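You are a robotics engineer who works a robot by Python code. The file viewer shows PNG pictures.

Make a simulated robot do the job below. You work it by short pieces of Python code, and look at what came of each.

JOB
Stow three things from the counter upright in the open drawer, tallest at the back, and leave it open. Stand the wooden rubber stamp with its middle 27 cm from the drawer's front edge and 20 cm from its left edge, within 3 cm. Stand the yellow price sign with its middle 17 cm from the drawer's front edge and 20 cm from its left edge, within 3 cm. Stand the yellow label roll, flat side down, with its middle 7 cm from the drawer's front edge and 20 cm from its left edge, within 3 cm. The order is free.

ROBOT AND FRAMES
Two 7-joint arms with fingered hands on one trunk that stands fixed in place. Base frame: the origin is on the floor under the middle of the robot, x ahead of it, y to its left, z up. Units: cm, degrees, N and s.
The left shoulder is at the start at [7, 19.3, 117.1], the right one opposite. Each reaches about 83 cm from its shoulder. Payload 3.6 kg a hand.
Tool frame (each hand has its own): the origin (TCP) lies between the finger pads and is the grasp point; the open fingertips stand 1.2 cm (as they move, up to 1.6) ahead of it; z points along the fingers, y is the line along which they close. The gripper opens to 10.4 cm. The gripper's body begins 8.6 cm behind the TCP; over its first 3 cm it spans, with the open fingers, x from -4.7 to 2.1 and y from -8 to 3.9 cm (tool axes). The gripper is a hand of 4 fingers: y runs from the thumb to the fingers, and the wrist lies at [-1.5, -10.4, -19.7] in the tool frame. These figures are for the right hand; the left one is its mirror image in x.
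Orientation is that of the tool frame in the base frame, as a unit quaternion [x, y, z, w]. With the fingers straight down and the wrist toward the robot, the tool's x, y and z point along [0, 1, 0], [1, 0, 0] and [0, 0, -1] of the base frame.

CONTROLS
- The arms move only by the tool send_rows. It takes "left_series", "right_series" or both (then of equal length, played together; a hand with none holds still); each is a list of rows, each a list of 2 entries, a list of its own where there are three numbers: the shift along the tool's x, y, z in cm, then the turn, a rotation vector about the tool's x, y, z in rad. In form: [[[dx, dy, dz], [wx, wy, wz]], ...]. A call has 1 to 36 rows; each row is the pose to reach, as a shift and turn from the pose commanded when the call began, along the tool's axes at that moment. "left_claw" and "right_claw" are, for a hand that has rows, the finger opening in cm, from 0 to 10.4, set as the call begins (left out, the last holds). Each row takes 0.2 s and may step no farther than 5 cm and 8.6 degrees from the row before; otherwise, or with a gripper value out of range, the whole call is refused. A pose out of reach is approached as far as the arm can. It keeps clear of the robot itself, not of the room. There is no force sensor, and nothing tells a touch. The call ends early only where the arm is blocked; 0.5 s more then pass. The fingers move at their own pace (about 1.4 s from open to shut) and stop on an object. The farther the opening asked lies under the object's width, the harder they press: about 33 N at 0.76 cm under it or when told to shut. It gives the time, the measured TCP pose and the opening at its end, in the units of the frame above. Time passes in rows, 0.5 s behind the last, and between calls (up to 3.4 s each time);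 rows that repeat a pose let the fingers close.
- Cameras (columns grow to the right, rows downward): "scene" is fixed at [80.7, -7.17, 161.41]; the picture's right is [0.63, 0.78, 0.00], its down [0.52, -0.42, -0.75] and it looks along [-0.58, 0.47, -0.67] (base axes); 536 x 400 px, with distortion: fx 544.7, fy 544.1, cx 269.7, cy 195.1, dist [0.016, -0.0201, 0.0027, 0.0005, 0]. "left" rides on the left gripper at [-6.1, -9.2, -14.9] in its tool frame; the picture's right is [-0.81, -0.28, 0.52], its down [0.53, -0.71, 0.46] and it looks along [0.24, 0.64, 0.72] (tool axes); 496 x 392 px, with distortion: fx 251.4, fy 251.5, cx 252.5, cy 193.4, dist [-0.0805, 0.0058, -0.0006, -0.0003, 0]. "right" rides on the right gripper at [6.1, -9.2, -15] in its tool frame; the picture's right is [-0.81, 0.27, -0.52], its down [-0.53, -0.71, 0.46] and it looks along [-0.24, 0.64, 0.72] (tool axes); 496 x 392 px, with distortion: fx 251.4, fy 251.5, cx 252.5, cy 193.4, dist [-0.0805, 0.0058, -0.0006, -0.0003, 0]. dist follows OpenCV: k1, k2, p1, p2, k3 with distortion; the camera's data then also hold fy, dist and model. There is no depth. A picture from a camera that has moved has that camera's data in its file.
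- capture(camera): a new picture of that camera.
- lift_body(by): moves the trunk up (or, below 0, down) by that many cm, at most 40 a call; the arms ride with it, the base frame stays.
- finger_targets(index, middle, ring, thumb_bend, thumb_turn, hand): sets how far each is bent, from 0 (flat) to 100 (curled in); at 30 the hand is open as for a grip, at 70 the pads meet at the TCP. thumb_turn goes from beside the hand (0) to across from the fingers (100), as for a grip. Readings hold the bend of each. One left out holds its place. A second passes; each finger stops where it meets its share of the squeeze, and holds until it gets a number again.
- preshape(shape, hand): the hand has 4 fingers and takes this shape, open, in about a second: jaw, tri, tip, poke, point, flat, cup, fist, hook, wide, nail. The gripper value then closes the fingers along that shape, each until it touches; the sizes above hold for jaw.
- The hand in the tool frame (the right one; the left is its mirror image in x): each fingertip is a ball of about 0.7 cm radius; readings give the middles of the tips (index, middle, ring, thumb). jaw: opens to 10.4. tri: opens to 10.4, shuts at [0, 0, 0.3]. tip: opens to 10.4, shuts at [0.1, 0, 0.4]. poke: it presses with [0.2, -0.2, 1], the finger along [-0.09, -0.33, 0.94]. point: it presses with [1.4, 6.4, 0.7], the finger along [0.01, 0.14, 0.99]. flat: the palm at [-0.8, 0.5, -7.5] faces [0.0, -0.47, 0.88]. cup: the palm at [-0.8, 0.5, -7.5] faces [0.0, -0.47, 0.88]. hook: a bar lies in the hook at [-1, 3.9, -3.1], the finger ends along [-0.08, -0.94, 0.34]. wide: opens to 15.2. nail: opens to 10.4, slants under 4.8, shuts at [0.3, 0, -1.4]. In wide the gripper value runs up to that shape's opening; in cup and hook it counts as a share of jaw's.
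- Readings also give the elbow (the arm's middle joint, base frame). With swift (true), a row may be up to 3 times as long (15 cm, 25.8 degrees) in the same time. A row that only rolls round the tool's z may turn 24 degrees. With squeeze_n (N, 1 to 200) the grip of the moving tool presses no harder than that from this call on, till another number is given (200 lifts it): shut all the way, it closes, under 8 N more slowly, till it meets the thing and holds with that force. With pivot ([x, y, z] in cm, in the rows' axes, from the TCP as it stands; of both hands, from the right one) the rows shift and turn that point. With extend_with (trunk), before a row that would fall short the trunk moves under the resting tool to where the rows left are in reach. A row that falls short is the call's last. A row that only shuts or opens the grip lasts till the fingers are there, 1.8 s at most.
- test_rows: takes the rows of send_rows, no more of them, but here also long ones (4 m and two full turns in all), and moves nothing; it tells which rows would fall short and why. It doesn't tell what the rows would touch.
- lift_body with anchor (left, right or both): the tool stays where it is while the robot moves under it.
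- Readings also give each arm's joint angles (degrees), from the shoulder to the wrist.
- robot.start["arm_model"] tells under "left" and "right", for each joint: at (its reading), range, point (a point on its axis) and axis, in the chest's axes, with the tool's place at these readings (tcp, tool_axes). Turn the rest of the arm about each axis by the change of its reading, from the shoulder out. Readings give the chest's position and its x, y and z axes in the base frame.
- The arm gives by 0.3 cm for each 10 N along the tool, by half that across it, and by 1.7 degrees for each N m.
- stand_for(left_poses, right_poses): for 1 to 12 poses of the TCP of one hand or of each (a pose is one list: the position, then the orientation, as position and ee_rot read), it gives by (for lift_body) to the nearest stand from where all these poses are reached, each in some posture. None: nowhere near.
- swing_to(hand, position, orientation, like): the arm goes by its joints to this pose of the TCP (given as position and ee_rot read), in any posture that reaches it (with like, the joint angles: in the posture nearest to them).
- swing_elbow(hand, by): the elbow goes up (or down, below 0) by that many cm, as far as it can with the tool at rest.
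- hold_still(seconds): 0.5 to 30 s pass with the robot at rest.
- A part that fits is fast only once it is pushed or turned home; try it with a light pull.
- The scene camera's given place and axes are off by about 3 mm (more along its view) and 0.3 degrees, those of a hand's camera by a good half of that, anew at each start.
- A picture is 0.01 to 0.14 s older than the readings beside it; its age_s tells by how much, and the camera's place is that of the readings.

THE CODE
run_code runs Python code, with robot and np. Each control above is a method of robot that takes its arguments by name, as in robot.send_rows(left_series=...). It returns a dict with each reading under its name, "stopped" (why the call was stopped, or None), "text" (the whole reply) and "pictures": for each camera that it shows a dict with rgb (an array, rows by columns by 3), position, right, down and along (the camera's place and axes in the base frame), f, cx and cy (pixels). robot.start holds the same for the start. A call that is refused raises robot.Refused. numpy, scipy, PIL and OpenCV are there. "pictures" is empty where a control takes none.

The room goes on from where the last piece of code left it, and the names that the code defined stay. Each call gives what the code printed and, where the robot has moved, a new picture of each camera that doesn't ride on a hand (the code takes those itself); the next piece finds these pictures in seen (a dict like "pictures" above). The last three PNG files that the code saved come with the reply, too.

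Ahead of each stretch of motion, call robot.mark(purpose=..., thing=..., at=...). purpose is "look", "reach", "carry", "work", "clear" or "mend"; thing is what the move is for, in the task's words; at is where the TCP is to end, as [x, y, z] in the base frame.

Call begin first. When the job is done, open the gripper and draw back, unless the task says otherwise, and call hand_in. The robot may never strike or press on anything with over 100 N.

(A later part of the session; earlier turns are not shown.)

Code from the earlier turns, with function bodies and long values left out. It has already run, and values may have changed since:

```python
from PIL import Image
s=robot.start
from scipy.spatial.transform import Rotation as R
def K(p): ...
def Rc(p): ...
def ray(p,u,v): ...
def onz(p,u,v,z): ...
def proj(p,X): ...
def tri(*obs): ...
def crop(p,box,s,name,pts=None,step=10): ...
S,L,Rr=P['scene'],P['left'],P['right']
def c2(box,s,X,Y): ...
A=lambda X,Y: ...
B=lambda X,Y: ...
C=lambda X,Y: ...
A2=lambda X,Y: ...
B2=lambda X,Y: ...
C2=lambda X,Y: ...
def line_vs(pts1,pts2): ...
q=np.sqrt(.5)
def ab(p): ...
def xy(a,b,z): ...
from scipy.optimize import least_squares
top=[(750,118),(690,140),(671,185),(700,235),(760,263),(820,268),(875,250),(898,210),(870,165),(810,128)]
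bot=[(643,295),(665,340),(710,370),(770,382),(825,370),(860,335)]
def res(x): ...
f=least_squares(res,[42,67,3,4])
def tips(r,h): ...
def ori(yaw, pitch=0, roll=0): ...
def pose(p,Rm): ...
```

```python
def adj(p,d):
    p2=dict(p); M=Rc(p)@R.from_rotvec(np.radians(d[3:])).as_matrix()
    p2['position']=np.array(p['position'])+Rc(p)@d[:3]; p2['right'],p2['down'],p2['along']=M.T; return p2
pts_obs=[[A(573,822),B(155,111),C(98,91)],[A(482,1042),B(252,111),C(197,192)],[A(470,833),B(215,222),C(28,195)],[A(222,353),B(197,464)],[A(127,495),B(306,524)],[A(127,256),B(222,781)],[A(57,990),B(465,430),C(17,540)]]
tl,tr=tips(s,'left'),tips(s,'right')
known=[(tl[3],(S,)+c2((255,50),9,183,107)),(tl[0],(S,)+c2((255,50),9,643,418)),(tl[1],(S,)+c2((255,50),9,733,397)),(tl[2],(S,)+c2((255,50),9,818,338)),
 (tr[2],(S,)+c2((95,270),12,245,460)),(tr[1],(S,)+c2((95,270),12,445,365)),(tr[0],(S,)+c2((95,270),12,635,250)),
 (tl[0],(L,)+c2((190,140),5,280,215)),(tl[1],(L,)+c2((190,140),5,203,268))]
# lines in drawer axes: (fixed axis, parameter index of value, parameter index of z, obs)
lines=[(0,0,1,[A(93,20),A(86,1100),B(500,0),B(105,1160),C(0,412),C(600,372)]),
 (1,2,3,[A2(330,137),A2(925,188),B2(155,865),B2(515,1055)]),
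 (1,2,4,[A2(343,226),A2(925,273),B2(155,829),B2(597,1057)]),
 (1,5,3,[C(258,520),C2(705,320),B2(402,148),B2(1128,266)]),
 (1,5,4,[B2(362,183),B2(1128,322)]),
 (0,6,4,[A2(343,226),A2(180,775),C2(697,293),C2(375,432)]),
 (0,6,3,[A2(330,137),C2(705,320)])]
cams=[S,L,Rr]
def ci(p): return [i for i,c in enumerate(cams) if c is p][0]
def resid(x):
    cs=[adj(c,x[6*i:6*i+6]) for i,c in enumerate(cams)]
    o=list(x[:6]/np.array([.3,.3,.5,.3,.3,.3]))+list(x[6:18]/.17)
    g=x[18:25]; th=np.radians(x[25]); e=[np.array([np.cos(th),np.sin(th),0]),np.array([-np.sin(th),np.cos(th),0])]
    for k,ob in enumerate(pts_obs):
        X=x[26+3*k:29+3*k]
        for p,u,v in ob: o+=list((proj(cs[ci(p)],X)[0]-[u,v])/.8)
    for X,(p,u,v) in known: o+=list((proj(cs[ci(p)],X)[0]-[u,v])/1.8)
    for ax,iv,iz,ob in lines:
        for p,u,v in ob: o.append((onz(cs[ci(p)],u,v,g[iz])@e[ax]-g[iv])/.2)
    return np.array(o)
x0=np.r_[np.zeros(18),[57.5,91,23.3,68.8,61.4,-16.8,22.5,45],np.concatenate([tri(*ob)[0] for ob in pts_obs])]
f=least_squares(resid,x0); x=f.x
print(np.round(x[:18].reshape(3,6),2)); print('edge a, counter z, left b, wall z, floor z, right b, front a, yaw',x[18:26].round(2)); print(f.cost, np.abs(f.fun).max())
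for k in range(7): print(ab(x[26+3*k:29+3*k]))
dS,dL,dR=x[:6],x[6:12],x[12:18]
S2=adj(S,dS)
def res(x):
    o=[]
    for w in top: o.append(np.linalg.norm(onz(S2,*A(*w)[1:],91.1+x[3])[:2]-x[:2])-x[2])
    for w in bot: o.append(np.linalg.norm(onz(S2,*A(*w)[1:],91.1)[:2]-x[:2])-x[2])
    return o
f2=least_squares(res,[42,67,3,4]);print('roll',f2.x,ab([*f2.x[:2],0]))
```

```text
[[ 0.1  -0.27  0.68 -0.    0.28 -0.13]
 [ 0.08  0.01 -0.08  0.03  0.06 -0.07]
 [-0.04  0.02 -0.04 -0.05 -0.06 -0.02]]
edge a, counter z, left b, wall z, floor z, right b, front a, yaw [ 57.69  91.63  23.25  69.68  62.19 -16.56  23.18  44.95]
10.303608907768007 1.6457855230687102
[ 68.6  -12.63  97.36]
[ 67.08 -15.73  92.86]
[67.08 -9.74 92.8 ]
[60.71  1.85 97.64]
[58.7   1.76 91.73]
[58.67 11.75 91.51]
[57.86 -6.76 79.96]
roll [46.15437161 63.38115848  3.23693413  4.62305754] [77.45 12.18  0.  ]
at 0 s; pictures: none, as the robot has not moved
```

```python
from scipy.interpolate import PchipInterpolator, CubicSpline
from scipy.spatial.transform import Slerp
cmd={'p':np.array(s['left_position'],float),'R':R.from_quat(s['left_ee_rot'])}
last=s
def plan(wps,vmax=4.0,wmax=7.0,n=None,start=None,end_slow=1.0):
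    st=start or (cmd['p'],cmd['R'])
    Ps=np.array([st[0]]+[w[0] for w in wps],float); Rs=R.concatenate([st[1]]+[w[1] for w in wps])
    rv=(Rs*st[1].inv()).as_rotvec()
    d=np.maximum(np.linalg.norm(np.diff(Ps,axis=0),axis=1),np.degrees(np.linalg.norm(np.diff(rv,axis=0),axis=1))*vmax/wmax)
    t=np.r_[0,np.cumsum(np.maximum(d,1e-3))]
    fp,fr=PchipInterpolator(t,Ps),PchipInterpolator(t,rv)
    tt=np.linspace(0,t[-1],800)
    ds=np.maximum(np.linalg.norm(np.diff(fp(tt),axis=0),axis=1),np.degrees(np.linalg.norm(np.diff(fr(tt),axis=0),axis=1))*vmax/wmax)
    sl=np.r_[0,np.cumsum(ds)]
    for N in range(n or 2,80):
        k=np.arange(N)+.5
        v=np.minimum(1,np.minimum(k/2.5,(N-k)/(3.0*end_slow)))
        v=v/v.sum()*sl[-1]
        if n or v.max()<=vmax: break
    ts=np.interp(np.cumsum(v),sl,tt)
    return [(fp(u),R.from_rotvec(fr(u))*st[1]) for u in ts]
def rows(path):
    return [[cmd['R'].inv().apply(p-cmd['p']).round(4).tolist(),(cmd['R'].inv()*r).as_rotvec().round(5).tolist()] for p,r in path]
def show(r):
    print('t',r['time_s'],'stopped',r['stopped'],'| pos',r['left_position'],'ab',ab(r['left_position']),'cmd',ab(cmd['p']),'rot err',np.degrees((cmd['R'].inv()*R.from_quat(r['left_ee_rot'])).as_rotvec()).round(1))
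    print(' gap',r['left_finger_gap'],'bend',r['left_bend'],'tips',r['left_fingertips']);print(' joints',r['left_joint angles'],'elbow',r['left_elbow'],ab(r['left_elbow']),'chest',r['chest position'],'right',r['right_position'])
def go(path,**kw):
    global last
    r=robot.send_rows(left_series=rows(path),**kw); last=r
    cmd['p'],cmd['R']=np.array(path[-1][0]),path[-1][1]
    show(r); return r
def test(path):
    print(robot.test_rows(left_series=rows(path))['text'])
def snap(c='left'):
    p=robot.capture(camera=c)['pictures'][c]
    return adj(p,{'left':dL,'right':dR,'scene':dS}[c])
def save2(p,name,k=2):
    im=Image.fromarray(p['rgb']); im.resize((im.width*k,im.height*k),Image.LANCZOS).save(name)
O=ori(45)
p1=plan([(xy(65,-9,111),ori(38)),(xy(68.6,-12.9,104),O)])
print(len(p1)); test(p1)
test(p1+[(xy(*w),O) for w in [(68.6,-12.9,97.6),(68.6,-12.9,104),(49,-2,102),(47,3.3,85),(49.3,3.3,68)]])
test([(xy(*w),O) for w in [(48,5,102),(60.7,6.7,102),(60.7,6.7,95.5),(60.7,6.7,100),(40,3.3,98),(39,3.3,66),(39,3.3,100),(77.4,12,103),(77.4,12,94)]])
```

```text
12
every row is in reach
left fingertips at the last pose, as now bent (base frame): [[62.2, 43.1, 103.8], [61.1, 44.3, 103.7], [60.0, 45.6, 104.1], [53.5, 35.2, 103.9]]
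left hand would fall short: row 15, 16, 17 (row 15: joint 4 at its end (1 is at the shoulder); short by 1.8 cm and 0.0 degrees; another posture of the arm reaches the last pose; with extend_with the robot looks for a place from which the rows are in reach)
left fingertips at the last pose, as now bent (base frame): [[37.2, 40.9, 67.8], [36.1, 42.1, 67.7], [34.9, 43.4, 68.1], [28.5, 33.0, 67.9]]
left hand would fall short: row 1, 2, 5, 6, 7, 8 (row 1: joint 4 at its end (1 is at the shoulder); short by 8.0 cm and 18.0 degrees; another posture of the arm reaches the last pose; with extend_with the robot looks for a place from which the rows are in reach)
left fingertips at the last pose, as now bent (base frame): [[50.9, 66.9, 93.7], [49.8, 68.2, 93.6], [48.7, 69.4, 94.0], [42.2, 59.1, 93.8]]
at 0 s; pictures: scene
```

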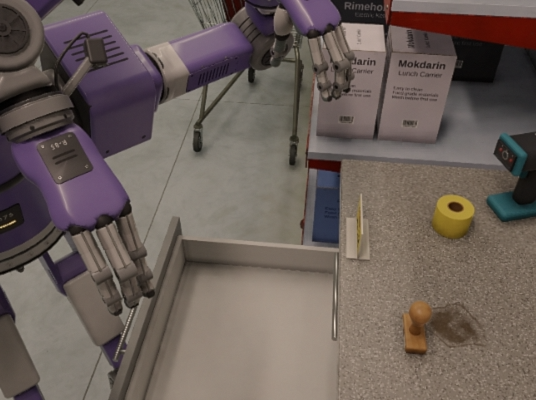

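```python
AM=s['arm_model']['left']
ax=np.array(AM['axis']);pt=np.array(AM['point']);q0=np.array(AM['at']);rng=np.array(AM['range'])
def chest(r): 
    M=np.array(r['chest axes']).T;U,_,V=np.linalg.svd(M);return np.array(r['chest position']),U@V
TA=np.array(AM['tool_axes']).T
def fk(qq,ch):
    Rm=np.eye(3);t=np.zeros(3);J=[]
    for i in range(7):
        J.append(Rm@pt[i]+t)
        Ri=R.from_rotvec(ax[i]/np.linalg.norm(ax[i])*np.radians(qq[i]-q0[i])).as_matrix()
        t=Rm@(pt[i]-Ri@pt[i])+t;Rm=Rm@Ri
    return ch[0]+ch[1]@(Rm@AM['tcp']+t),ch[1]@Rm@TA,[ch[0]+ch[1]@j for j in J]
CH=chest(s)
p_,R_,J_=fk(q0,CH);print(p_,R_.round(2),np.round(J_,1))
def ik(p,Rr_,qs,ch=None,w=0.01):
    ch=ch or CH
    def f(qq):
        a,b,_=fk(qq,ch);return np.r_[a-p,np.degrees(R.from_matrix(b@Rr_.as_matrix().T).as_rotvec())*.5,w*(qq-qs)]
    z=least_squares(f,np.clip(qs,rng[:,0]+.01,rng[:,1]-.01),bounds=(rng[:,0],rng[:,1]))
    return z.x,np.linalg.norm(z.fun[:6])
def sim(path,qs,ch=None,every=1):
    for i,(p,r) in enumerate(path):
        qs,e=ik(p,r,qs,ch)
        if i%every==0 or i==len(path)-1:
            J=fk(qs,ch or CH)[2];print(i,ab(p).round(0),qs.round(0),'err %.1f'%e,'elb',ab(J[3]).round(0),'wr',ab(J[5]).round(0))
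    return qs
for yaw in (0,20,45):
    print('yaw',yaw);o=ori(yaw)
    qs=sim([(xy(*w),o) for w in [(60,0,115),(68.6,-12.9,104),(68.6,-12.9,97.6),(68.6,-12.9,102),(50,-10,102),(49,-5,92),(49,0,80),(49.3,3.3,68)]],q0)
print('sign')
for yaw in (45,0):
    sim([(xy(*w),ori(y)) for w,y in [((49,3,85),yaw),((50,5,100),yaw),((60.7,6.7,102),45),((60.7,6.7,95.5),45),((52,5,98),yaw),((48,4,90),yaw),((43,4,80),yaw),((39,3.3,66),yaw)]],qs)
```

```text
[ 29.50715196  40.59024736 122.22687971] [[-0.  1. -0.]
 [ 1.  0.  0.]
 [ 0.  0. -1.]] [[  7.   12.5 117.1]
 [  7.   19.3 117.1]
 [  6.7  28.6 116.3]
 [  7.1  50.6 117. ]
 [ 11.3  49.7 125.7]
 [ 19.1  42.1 141.9]
 [ 22.4  42.1 137.6]]
yaw 0
0 [ 60.   0. 115.] [ -9.  89.  72. 110.  89. -89.  19.] err 0.0 elb [ 42.  29. 118.] wr [ 54.   8. 135.]
1 [ 69. -13. 104.] [-33. 110.  65.  92.  86. -57.  23.] err 0.0 elb [ 47.  20. 122.] wr [ 62.  -4. 124.]
2 [ 69. -13.  98.] [-40. 109.  62.  93.  81. -48.  27.] err 0.0 elb [ 48.  20. 121.] wr [ 62.  -4. 117.]
3 [ 69. -13. 102.] [-35. 109.  64.  92.  84. -55.  24.] err 0.0 elb [ 47.  20. 122.] wr [ 62.  -4. 122.]
4 [ 50. -10. 102.] [-30.  94.  68. 137.  69. -72.  54.] err 0.0 elb [ 44.  27. 119.] wr [ 44.  -2. 122.]
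5 [49. -5. 92.] [-40.  81.  56. 142.  50. -60.  53.] err 0.0 elb [ 39.  32. 115.] wr [ 43.   3. 112.]
6 [49.  0. 80.] [-43.  77.  33. 132.  24. -41.  60.] err 0.0 elb [ 37.  34. 113.] wr [ 43.   8. 100.]
7 [49.  3. 68.] [-13.  61.  -2. 112.  17. -29.  46.] err 0.0 elb [ 32.  33. 104.] wr [43. 12. 88.]
yaw 20
0 [ 60.   0. 115.] [-10.  91.  73. 115.  80. -95.  42.] err 0.0 elb [ 43.  29. 119.] wr [ 51.   6. 135.]
1 [ 69. -13. 104.] [-34. 112.  66.  96.  72. -66.  52.] err 0.0 elb [ 48.  19. 123.] wr [ 60.  -7. 124.]
2 [ 69. -13.  98.] [-40. 112.  63.  97.  66. -59.  57.] err 0.0 elb [ 48.  19. 121.] wr [ 60.  -7. 117.]
3 [ 69. -13. 102.] [-36. 112.  65.  97.  70. -64.  53.] err 0.0 elb [ 48.  19. 122.] wr [ 60.  -7. 122.]
4 [ 50. -10. 102.] [-31. 101.  67. 139.  64. -84.  81.] err 0.0 elb [ 46.  24. 121.] wr [ 41.  -4. 122.]
5 [49. -5. 92.] [-42.  89.  56. 144.  42. -74.  82.] err 0.5 elb [ 42.  29. 116.] wr [ 41.   1. 112.]
6 [49.  0. 80.] [-55.  87.  39. 136.  12. -57.  95.] err 0.0 elb [ 41.  30. 115.] wr [ 40.   6. 100.]
7 [49.  3. 68.] [-66. 112.  20. 117. -15. -53. 140.] err 0.1 elb [ 47.  20. 114.] wr [40.  9. 88.]
yaw 45
0 [ 60.   0. 115.] [ -12.   97.   72.  117.   73. -106.   69.] err 0.0 elb [ 44.  27. 122.] wr [ 50.   2. 135.]
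1 [ 69. -13. 104.] [-36. 118.  67.  95.  66. -81.  79.] err 0.0 elb [ 48.  16. 124.] wr [ 58. -11. 124.]
2 [ 69. -13.  98.] [-42. 118.  64.  96.  61. -75.  85.] err 0.0 elb [ 49.  16. 122.] wr [ 58. -11. 117.]
3 [ 69. -13. 102.] [-38. 118.  66.  96.  64. -79.  81.] err 0.0 elb [ 49.  16. 123.] wr [ 58. -11. 122.]
4 [ 50. -10. 102.] [-32. 112.  68. 137.  67. -99. 110.] err 0.0 elb [ 47.  19. 123.] wr [ 40.  -8. 122.]
5 [49. -5. 92.] [-44. 102.  56. 144.  45. -92. 114.] err 0.2 elb [ 46.  24. 118.] wr [ 39.  -4. 112.]
6 [49.  0. 80.] [-61. 100.  43. 137.  19. -79. 124.] err 0.0 elb [ 45.  25. 115.] wr [ 39.   1. 100.]
7 [49.  3. 68.] [-66. 123.  19. 118.   6. -67. 159.] err 0.1 elb [ 49.  14. 113.] wr [39.  5. 88.]
sign
0 [49.  3. 85.] [-52.  84.  47. 144.  24. -80. 107.] err 0.3 elb [ 40.  31. 115.] wr [ 39.   4. 105.]
1 [ 50.   5. 100.] [-34.  74.  75. 144.  61. -98.  78.] err 2.4 elb [ 37.  34. 114.] wr [ 42.   6. 120.]
2 [ 61.   7. 102.] [-34.  76.  76. 127.  59. -90.  65.] err 0.0 elb [ 38.  33. 114.] wr [ 50.   8. 122.]
3 [61.  7. 96.] [-39.  74.  67. 128.  50. -80.  70.] err 0.0 elb [ 37.  34. 114.] wr [ 50.   8. 115.]
4 [52.  5. 98.] [-37.  73.  71. 144.  54. -93.  79.] err 0.9 elb [ 36.  34. 113.] wr [ 43.   6. 118.]
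5 [48.  4. 90.] [-45.  78.  55. 144.  39. -83.  93.] err 3.2 elb [ 38.  33. 114.] wr [ 41.   5. 109.]
6 [43.  4. 80.] [-66.  95.  38. 144.   8. -82. 129.] err 1.7 elb [ 44.  27. 114.] wr [34.  5. 99.]
7 [39.  3. 66.] [-66. 136.  11. 129.   8. -74. 172.] err 4.5 elb [ 50.   8. 113.] wr [33.  4. 90.]
0 [49.  3. 85.] [-14. 144. -37. 138. -44. -47. 172.] err 0.1 elb [ 45.  10. 133.] wr [ 43.  11. 105.]
1 [ 50.   5. 100.] [ 42. 147. -51. 141. -47.  -0. 168.] err 0.2 elb [ 29.  25. 142.] wr [ 44.  14. 120.]
2 [ 61.   7. 102.] [ 27. 147. -35. 128.  69. -25. 101.] err 0.2 elb [ 34.  20. 142.] wr [ 50.   8. 122.]
3 [61.  7. 96.] [ 25. 132. -34. 128.  51. -36. 110.] err 0.0 elb [ 38.  23. 137.] wr [ 50.   8. 115.]
4 [52.  5. 98.] [ 39. 141. -51. 137.  30.  -3.  89.] err 0.0 elb [ 32.  26. 140.] wr [ 46.  13. 118.]
5 [48.  4. 90.] [ 47. 123. -62. 143.  15. -23.  91.] err 0.0 elb [ 36.  31. 131.] wr [ 42.  12. 110.]
6 [43.  4. 80.] [ 45. 104. -78. 142. -14. -40. 103.] err 0.0 elb [ 40.  31. 122.] wr [ 37.  12. 100.]
7 [39.  3. 66.] [ 36.  78. -83. 121. -31. -47. 111.] err 0.0 elb [ 41.  29. 108.] wr [33. 12. 86.]
at 0 s; pictures: none, as the robot has not moved
```

```python
def W(a,b,z,y=45,p=0,r=0): return (xy(a,b,z),ori(y,p,r))
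def t2(ws):
    t=robot.test_rows(left_series=rows(ws))['text'].split('\n')[0]; print(t)
for ys in (45,30,15,0):
    st=[W(65,-9,111,ys),W(68.6,-12.9,104,ys),W(68.6,-12.9,97.6,ys),W(68,-12.9,101,ys),W(53,-13,101,ys),W(49,-12,93,ys),W(48,-8,83,ys),W(48.5,0,74,ys),W(49.5,3.3,68,ys)]
    print(ys);t2(st)
    sg=[W(48.5,3.3,74,ys),W(48,3,85,ys,-10),W(49,4,98,30,-20),W(56,6,104,45,-10),W(60.7,6.7,101),W(60.7,6.7,95.5),W(60,6.7,98),W(51,6,97,35,-15),W(48,5,88,30,-20),W(43,4,78,35,-15),W(39.5,3.3,70),W(39.5,3.3,66)]
    t2(st+sg)
```

```text
45
every row is in reach
every row is in reach
30
every row is in reach
every row is in reach
15
every row is in reach
every row is in reach
0
every row is in reach
left hand would fall short: row 20, 21 (row 20: joint 1, 7 at its end (1 is at the shoulder); short by 1.3 cm and 2.0 degrees; another posture of the arm reaches the last pose; with extend_with the robot looks for a place from which the rows are in reach)
at 0 s; pictures: scene
```

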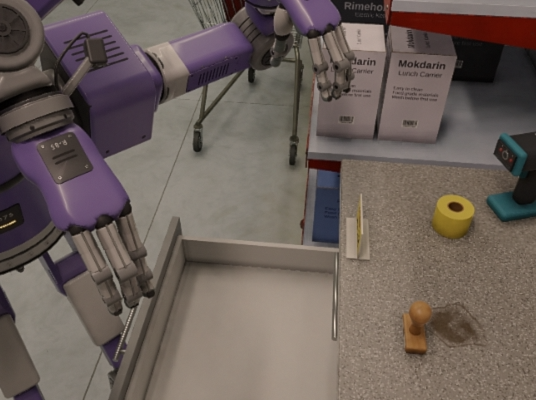

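```python
YS=25
def KP(a,b,z,y,offx=0.25,p=0):
    o=ori(y,p); return (xy(a,b,z)-o.apply([offx,0,0]),o)
w=KP(68.6,-12.65,103,YS)
robot.mark(purpose='reach',thing='wooden rubber stamp',at=KP(68.6,-12.65,97.7,YS)[0].round(1).tolist())
go(plan([W(66,-10,110,22),w]),left_claw=6.5)
L1=snap(); S1=snap('scene')
k=xy(68.6,-12.63,97.36)
crop(L1,(130,100,420,392),4,'a.png',pts=list(proj(L1,[k,xy(67.08,-15.73,92.86),xy(67.08,-9.74,92.8)]))+list(proj(L1,tips(last,'left'))),step=20)
save2(L1,'b.png')
```

```text
t 2.9 stopped None | pos [57.75, 39.24, 103.15] ab [ 68.58 -13.09 103.15] cmd [ 68.51 -12.88 103.  ] rot err [ 0.1  0.1 -0. ]
 gap 6.58 bend [45.0, 45.0, 45.0, 45.0, 99.0] tips [[-0.67, 3.93, 0.33], [1.12, 3.85, 0.44], [2.74, 3.98, 0.01], [0.04, -4.03, 0.36]]
 joints [-31.1, 114.2, 59.5, 96.5, 70.6, -65.7, 59.7] elbow [20.33, 46.35, 123.81] [ 47.15  18.4  123.81] chest [5.16, -0.04, 118.22] right [41.81, 4.45, 120.16]
at 3 s; pictures: scene, a.png, b.png
```

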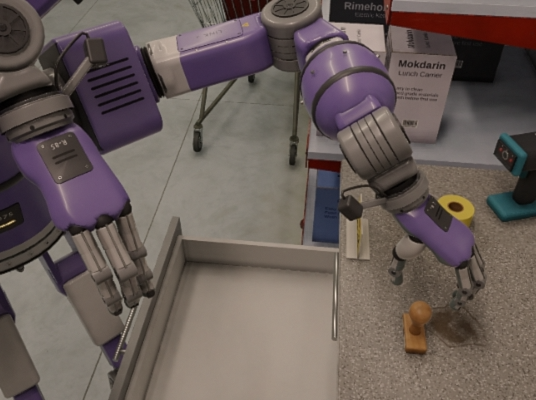

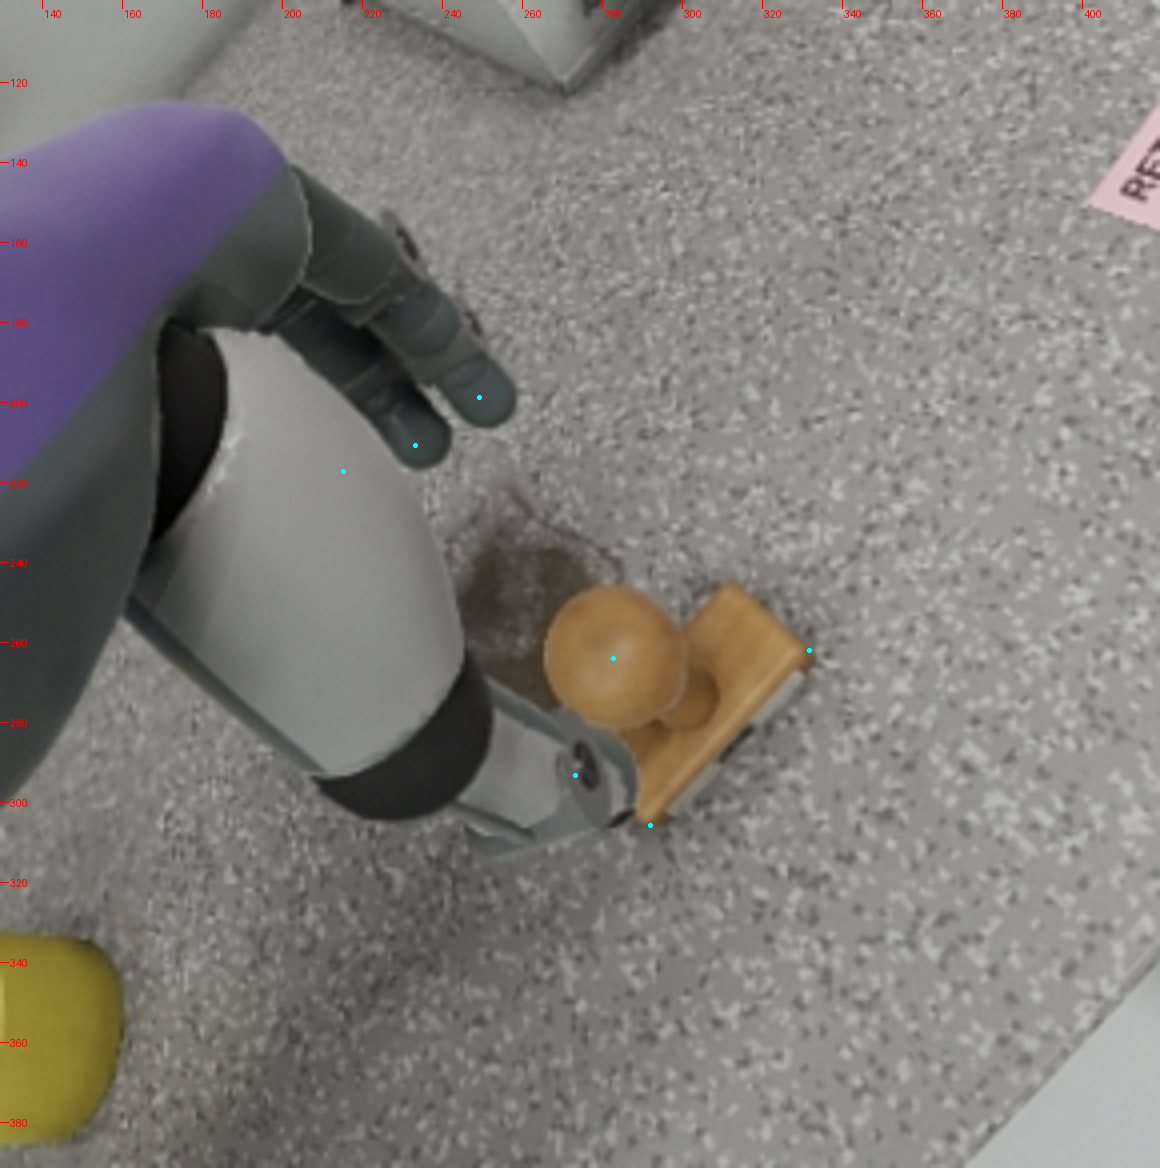

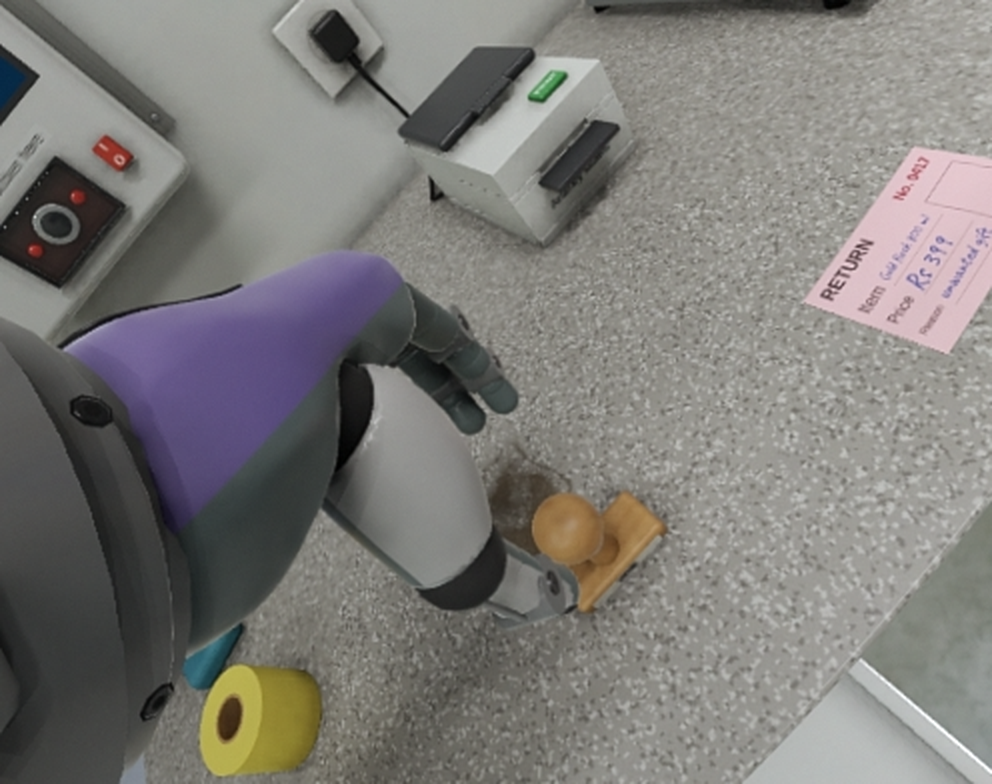

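```python
print('knob',ab(tri((L1,283.6,263.3),(S2,*A(573,822)[1:]),(adj(Rr,dR),*C(98,91)[1:]))[0]))
t_=tri((L1,114.7,359),(S2,*A(785,191)[1:]));print('roll top',ab(t_[0]),t_[1])
print('counter z', tri((L1,402,150.3),(adj(Rr,dR),*C(524,180)[1:]),(adj(L,dL),310.5,119.5)))
w=KP(68.55,-12.5,97.45,YS)
go(plan([w],vmax=2))
go([w],left_claw=0,squeeze_n=14)
L2=snap()
crop(L2,(150,130,380,340),4,'a.png',pts=list(proj(L2,[k,xy(67.08,-15.73,92.86),xy(67.08,-9.74,92.8)]))+list(proj(L2,tips(last,'left'))),step=20)
crop(snap('scene'),(360,240,480,370),7,'b.png')
```

```text
knob [ 68.58 -12.67  97.38]
roll top [77.56 12.26 95.67] [0.05, 0.05]
counter z (array([70.86, 27.84, 91.7 ]), [0.07, 0.06, 0.04])
t 4.6 stopped None | pos [57.48, 39.38, 97.59] ab [ 68.49 -12.8   97.59] cmd [ 68.46 -12.73  97.45] rot err [ 0.  -0.2  0.1]
 gap 6.58 bend [45.0, 45.0, 45.0, 45.0, 99.0] tips [[-0.67, 3.93, 0.33], [1.12, 3.85, 0.44], [2.74, 3.98, 0.01], [0.04, -4.03, 0.36]]
 joints [-35.6, 113.5, 56.7, 97.7, 65.7, -59.8, 64.2] elbow [20.94, 46.99, 121.91] [ 48.03  18.42 121.91] chest [5.19, -0.04, 117.68] right [41.8, 4.45, 120.15]
t 6.7 stopped None | pos [57.49, 39.37, 97.62] ab [ 68.49 -12.81  97.62] cmd [ 68.46 -12.73  97.45] rot err [ 0.  -0.2  0.1]
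 gap 2.01 bend [63.0, 62.0, 68.0, 60.0, 100.0] tips [[-0.63, 1.48, 0.43], [1.1, 1.81, 0.39], [2.64, 1.0, -0.01], [-0.01, -2.12, 0.29]]
 joints [-35.6, 113.5, 56.7, 97.7, 65.8, -59.8, 64.2] elbow [21.03, 46.94, 121.98] [ 48.06  18.32 121.98] chest [5.19, -0.04, 117.68] right [41.81, 4.45, 120.15]
at 7 s; pictures: scene, a.png, b.png
```

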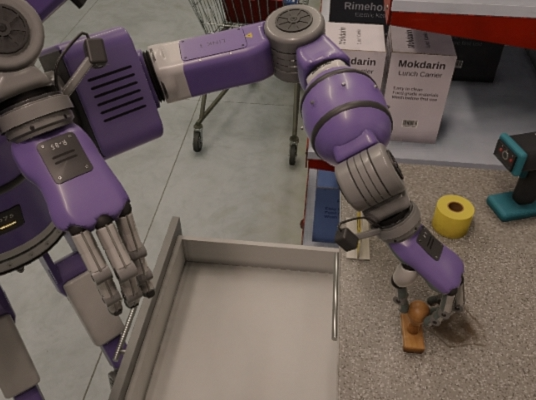

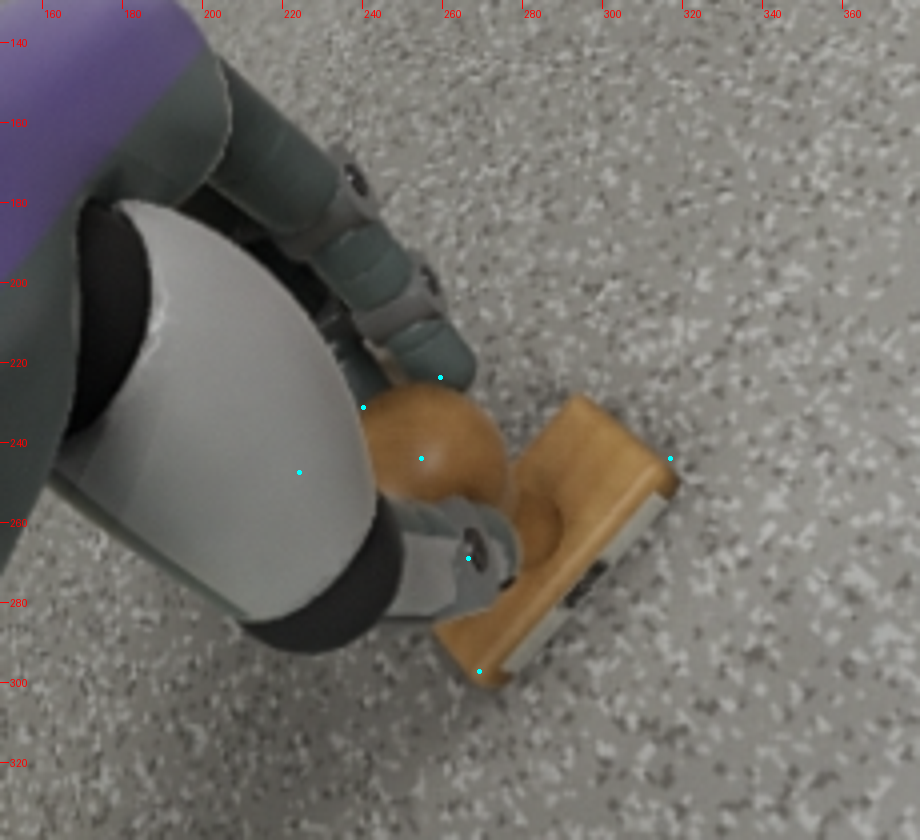

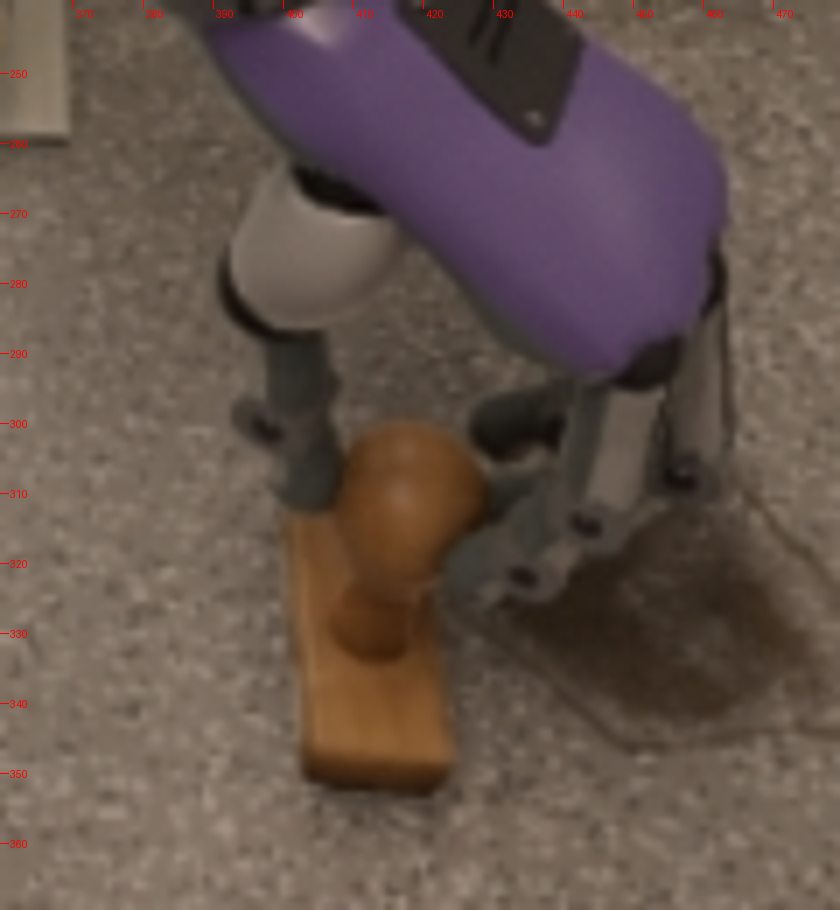

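```python
pth=plan([W(68.2,-12.8,100,YS),W(63,-13,101.5,YS),W(53,-13,100.5,YS),W(49,-12,93,YS),W(48,-8,83,YS),W(48.6,0,75,YS),W(49.3,3.2,72,YS)],vmax=3.8)
print(len(pth));t=robot.test_rows(left_series=rows(pth))['text'];print(t)
if t.startswith('every'):
    robot.mark(purpose='carry',thing='wooden rubber stamp',at=xy(49.5,3.2,68.2).round(1).tolist())
    go(pth)
    L3=snap();S3=snap('scene');R3=snap('right')
    save2(L3,'a.png');save2(S3,'b.png');save2(R3,'c.png')
```

```text
17
every row is in reach
left fingertips at the last pose, as now bent (base frame): [[34.4, 37.1, 71.7], [33.9, 38.9, 71.7], [32.5, 40.0, 72.1], [30.8, 36.2, 71.8]]
t 10.6 stopped None | pos [32.99, 37.26, 72.02] ab [49.67  3.02 72.02] cmd [49.3  3.2 72. ] rot err [ 0.1 -0.2  0.1]
 gap 1.8 bend [65.0, 62.0, 69.0, 60.0, 100.0] tips [[-0.71, 1.35, 0.45], [1.16, 1.6, 0.4], [2.68, 0.97, 0.03], [-0.01, -2.12, 0.29]]
 joints [-54.0, 104.3, 16.6, 124.1, -6.5, -54.8, 129.8] elbow [15.87, 49.43, 115.26] [ 46.17  23.73 115.26] chest [5.21, 0.01, 117.89] right [41.82, 4.45, 120.14]
at 11 s; pictures: scene, a.png, b.png, c.png
```

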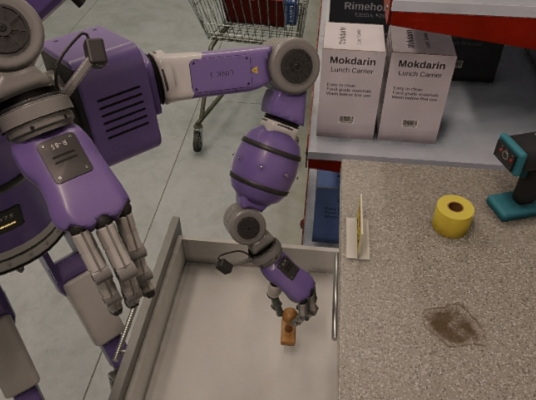

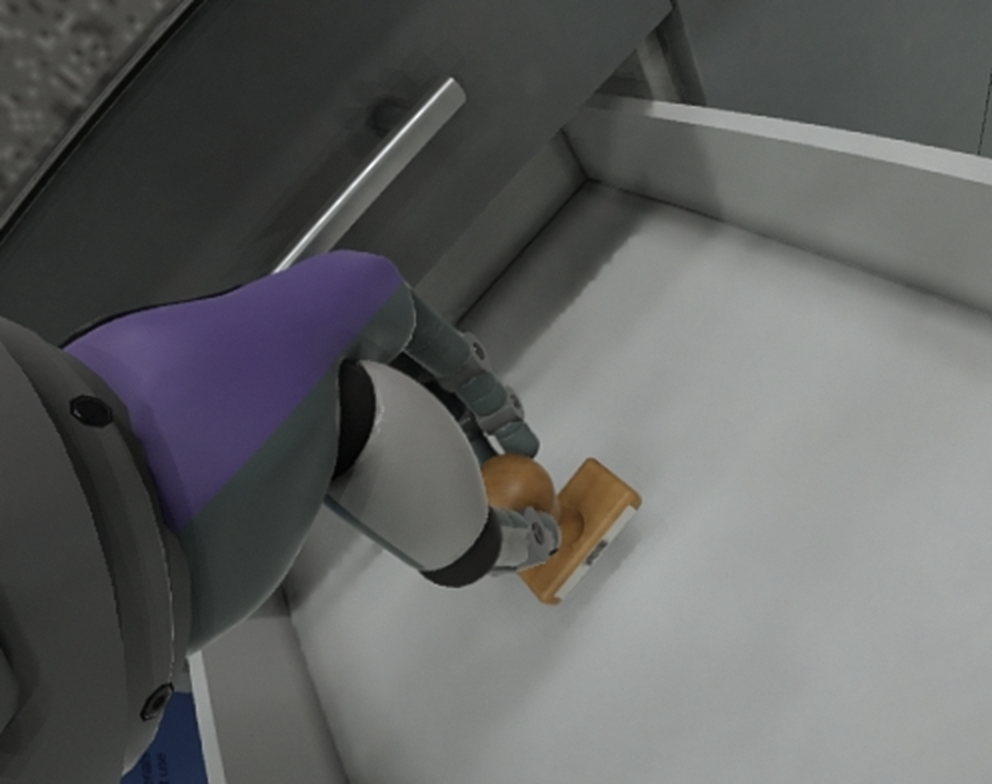

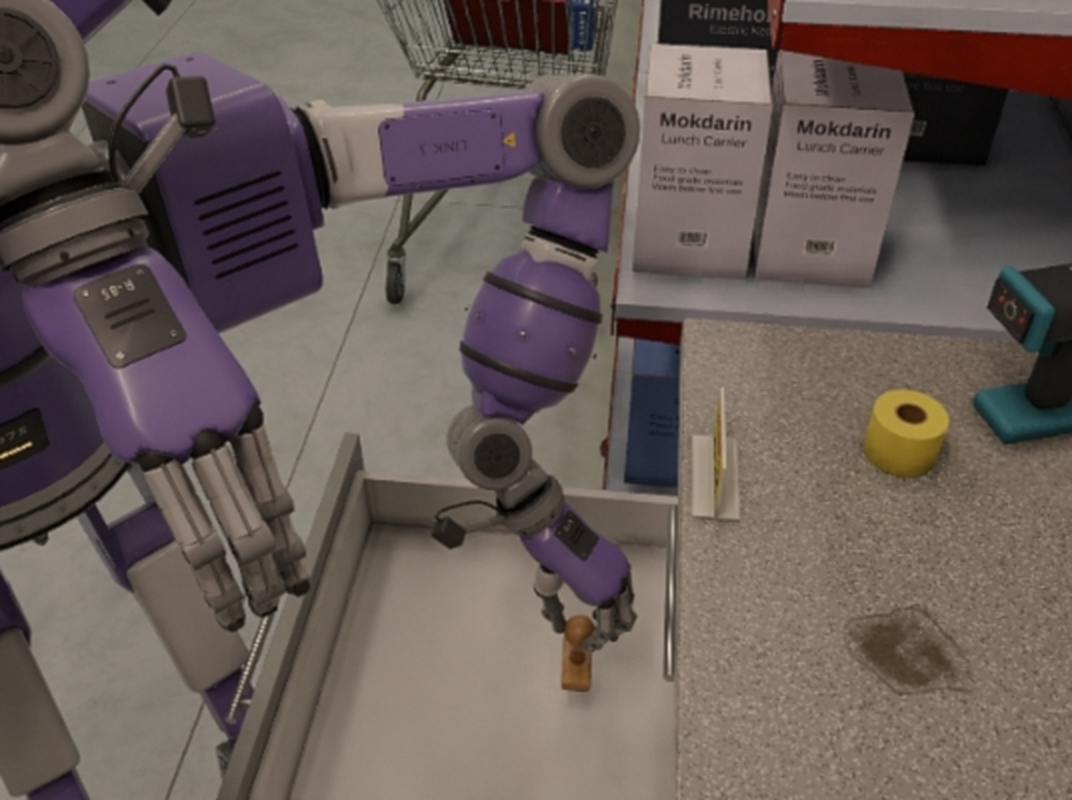

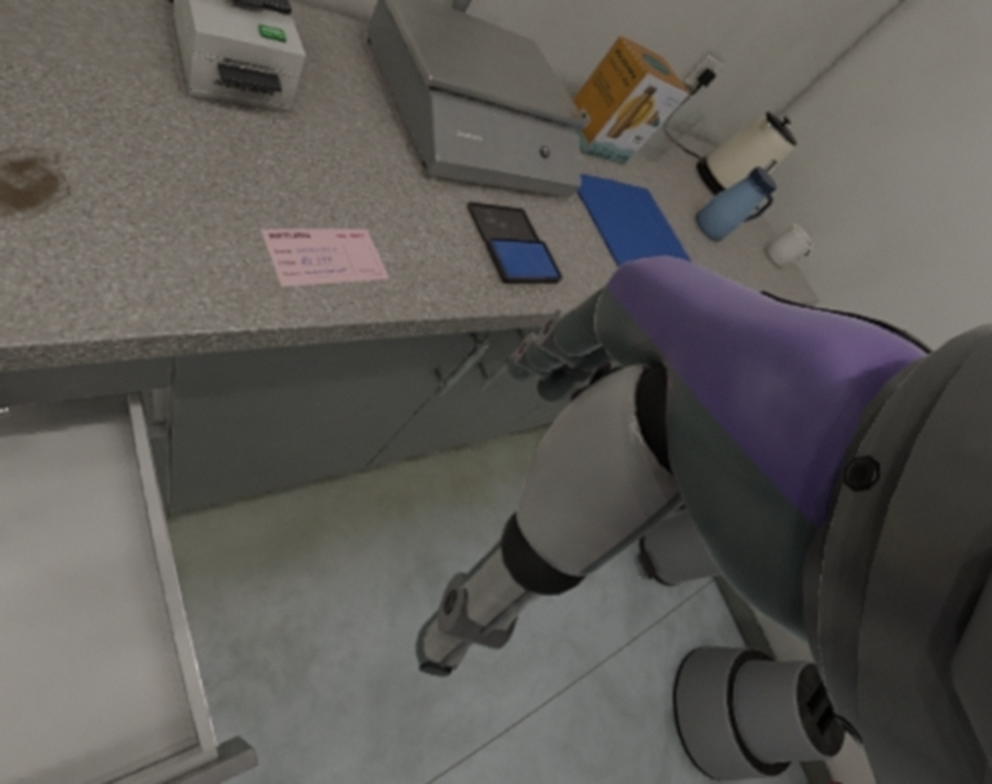

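```python
crop(L3,(270,30,496,175),5,'a.png')
crop(L3,(80,270,200,392),6,'b.png')
D=lambda X,Y:(L3,X/2-.25,Y/2-.25)
for z in (61,61.5,62,62.5):
    print(z,'right floor',[ab(onz(*D(*w),z)) for w in [(587,179),(720,222),(990,315)]],'left floor',[ab(onz(*D(*w),z)) for w in [(283,590),(348,782)]], 'scene', ab(onz(S2,*A2(343,226)[1:],z)),ab(onz(S2,*A2(925,273)[1:],z)))
for z in (69,69.5,70):
    print(z,'right top',[ab(onz(*D(*w),z)) for w in [(645,115),(990,185)]],'left top',[ab(onz(*D(*w),z)) for w in [(200,652),(222,782)]],'scene',ab(onz(S2,*A2(330,137)[1:],z)),ab(onz(S2,*A2(925,188)[1:],z)))
```

```text
61 right floor [array([ 72.55, -17.05,  61.  ]), array([ 58.9 , -17.01,  61.  ]), array([ 43.12, -17.19,  61.  ])] left floor [array([66.62, 24.04, 61.  ]), array([51.53, 24.05, 61.  ])] scene [22.88 24.17 61.  ] [58.11 24.31 61.  ]
61.5 right floor [array([ 71.9 , -16.71,  61.5 ]), array([ 58.52, -16.67,  61.5 ]), array([ 43.04, -16.85,  61.5 ])] left floor [array([66.08, 23.59, 61.5 ]), array([51.29, 23.59, 61.5 ])] scene [23.03 23.74 61.5 ] [58.08 23.88 61.5 ]
62 right floor [array([ 71.25, -16.37,  62.  ]), array([ 58.13, -16.34,  62.  ]), array([ 42.95, -16.51,  62.  ])] left floor [array([65.55, 23.14, 62.  ]), array([51.04, 23.14, 62.  ])] scene [23.17 23.31 62.  ] [58.04 23.45 62.  ]
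62.5 right floor [array([ 70.6 , -16.03,  62.5 ]), array([ 57.74, -16.  ,  62.5 ]), array([ 42.87, -16.17,  62.5 ])] left floor [array([65.01, 22.68, 62.5 ]), array([50.8 , 22.69, 62.5 ])] scene [23.32 22.89 62.5 ] [58.01 23.02 62.5 ]
69 right top [array([ 62.22, -16.97,  69.  ]), array([ 44.36, -16.92,  69.  ])] left top [array([59.84, 23.92, 69.  ]), array([52.27, 24.05, 69.  ])] scene [22.95 23.98 69.  ] [57.49 23.74 69.  ]
69.5 right top [array([ 61.57, -16.48,  69.5 ]), array([ 44.2 , -16.44,  69.5 ])] left top [array([59.26, 23.27, 69.5 ]), array([51.9, 23.4, 69.5])] scene [23.11 23.52 69.5 ] [57.46 23.28 69.5 ]
70 right top [array([ 60.92, -16.  ,  70.  ]), array([ 44.05, -15.95,  70.  ])] left top [array([58.67, 22.62, 70.  ]), array([51.53, 22.74, 70.  ])] scene [23.26 23.05 70.  ] [57.43 22.82 70.  ]
at 11 s; pictures: a.png, b.png
```

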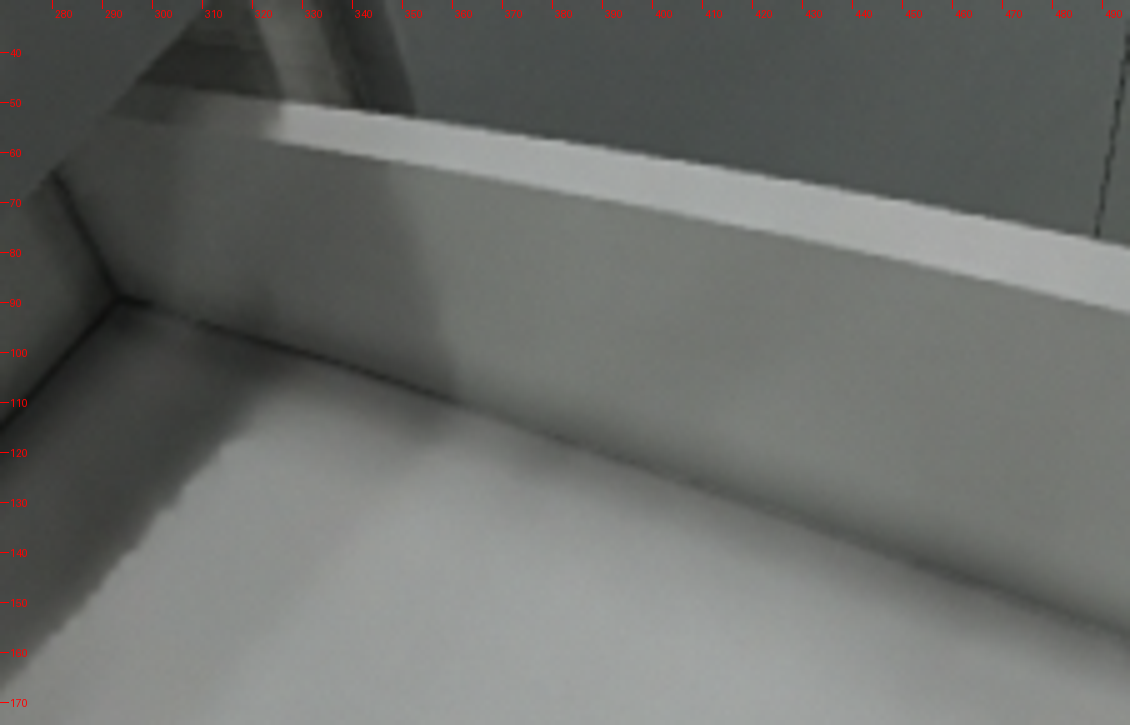

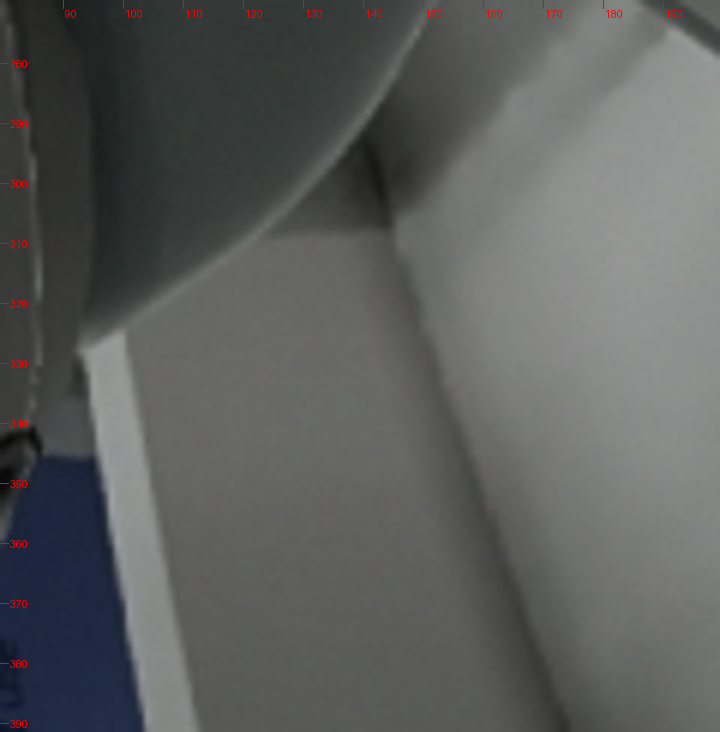

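```python
w=W(49.3,3.5,67.65,YS)
go(plan([w],vmax=1.6))
L4=snap();S4=snap('scene')
box=(200,190,360,330)
crop(L3,box,6,'a.png');crop(L4,box,6,'b.png');crop(S4,(240,270,340,380),8,'c.png')
```

```text
t 12.0 stopped None | pos [32.65, 37.39, 68.14] ab [49.53  3.35 68.14] cmd [49.3   3.5  67.65] rot err [-0.3 -0.1  0.3]
 gap 2.0 bend [66.0, 63.0, 69.0, 59.0, 100.0] tips [[-0.64, 1.25, 0.42], [1.1, 1.59, 0.32], [2.68, 0.97, 0.03], [-0.12, -2.06, 0.25]]
 joints [-65.0, 114.0, 18.4, 117.1, -12.0, -56.2, 143.8] elbow [20.12, 47.42, 113.42] [ 47.76  19.3  113.42] chest [5.08, -0.08, 117.94] right [41.74, 4.4, 120.19]
at 12 s; pictures: scene, a.png, b.png, c.png
```

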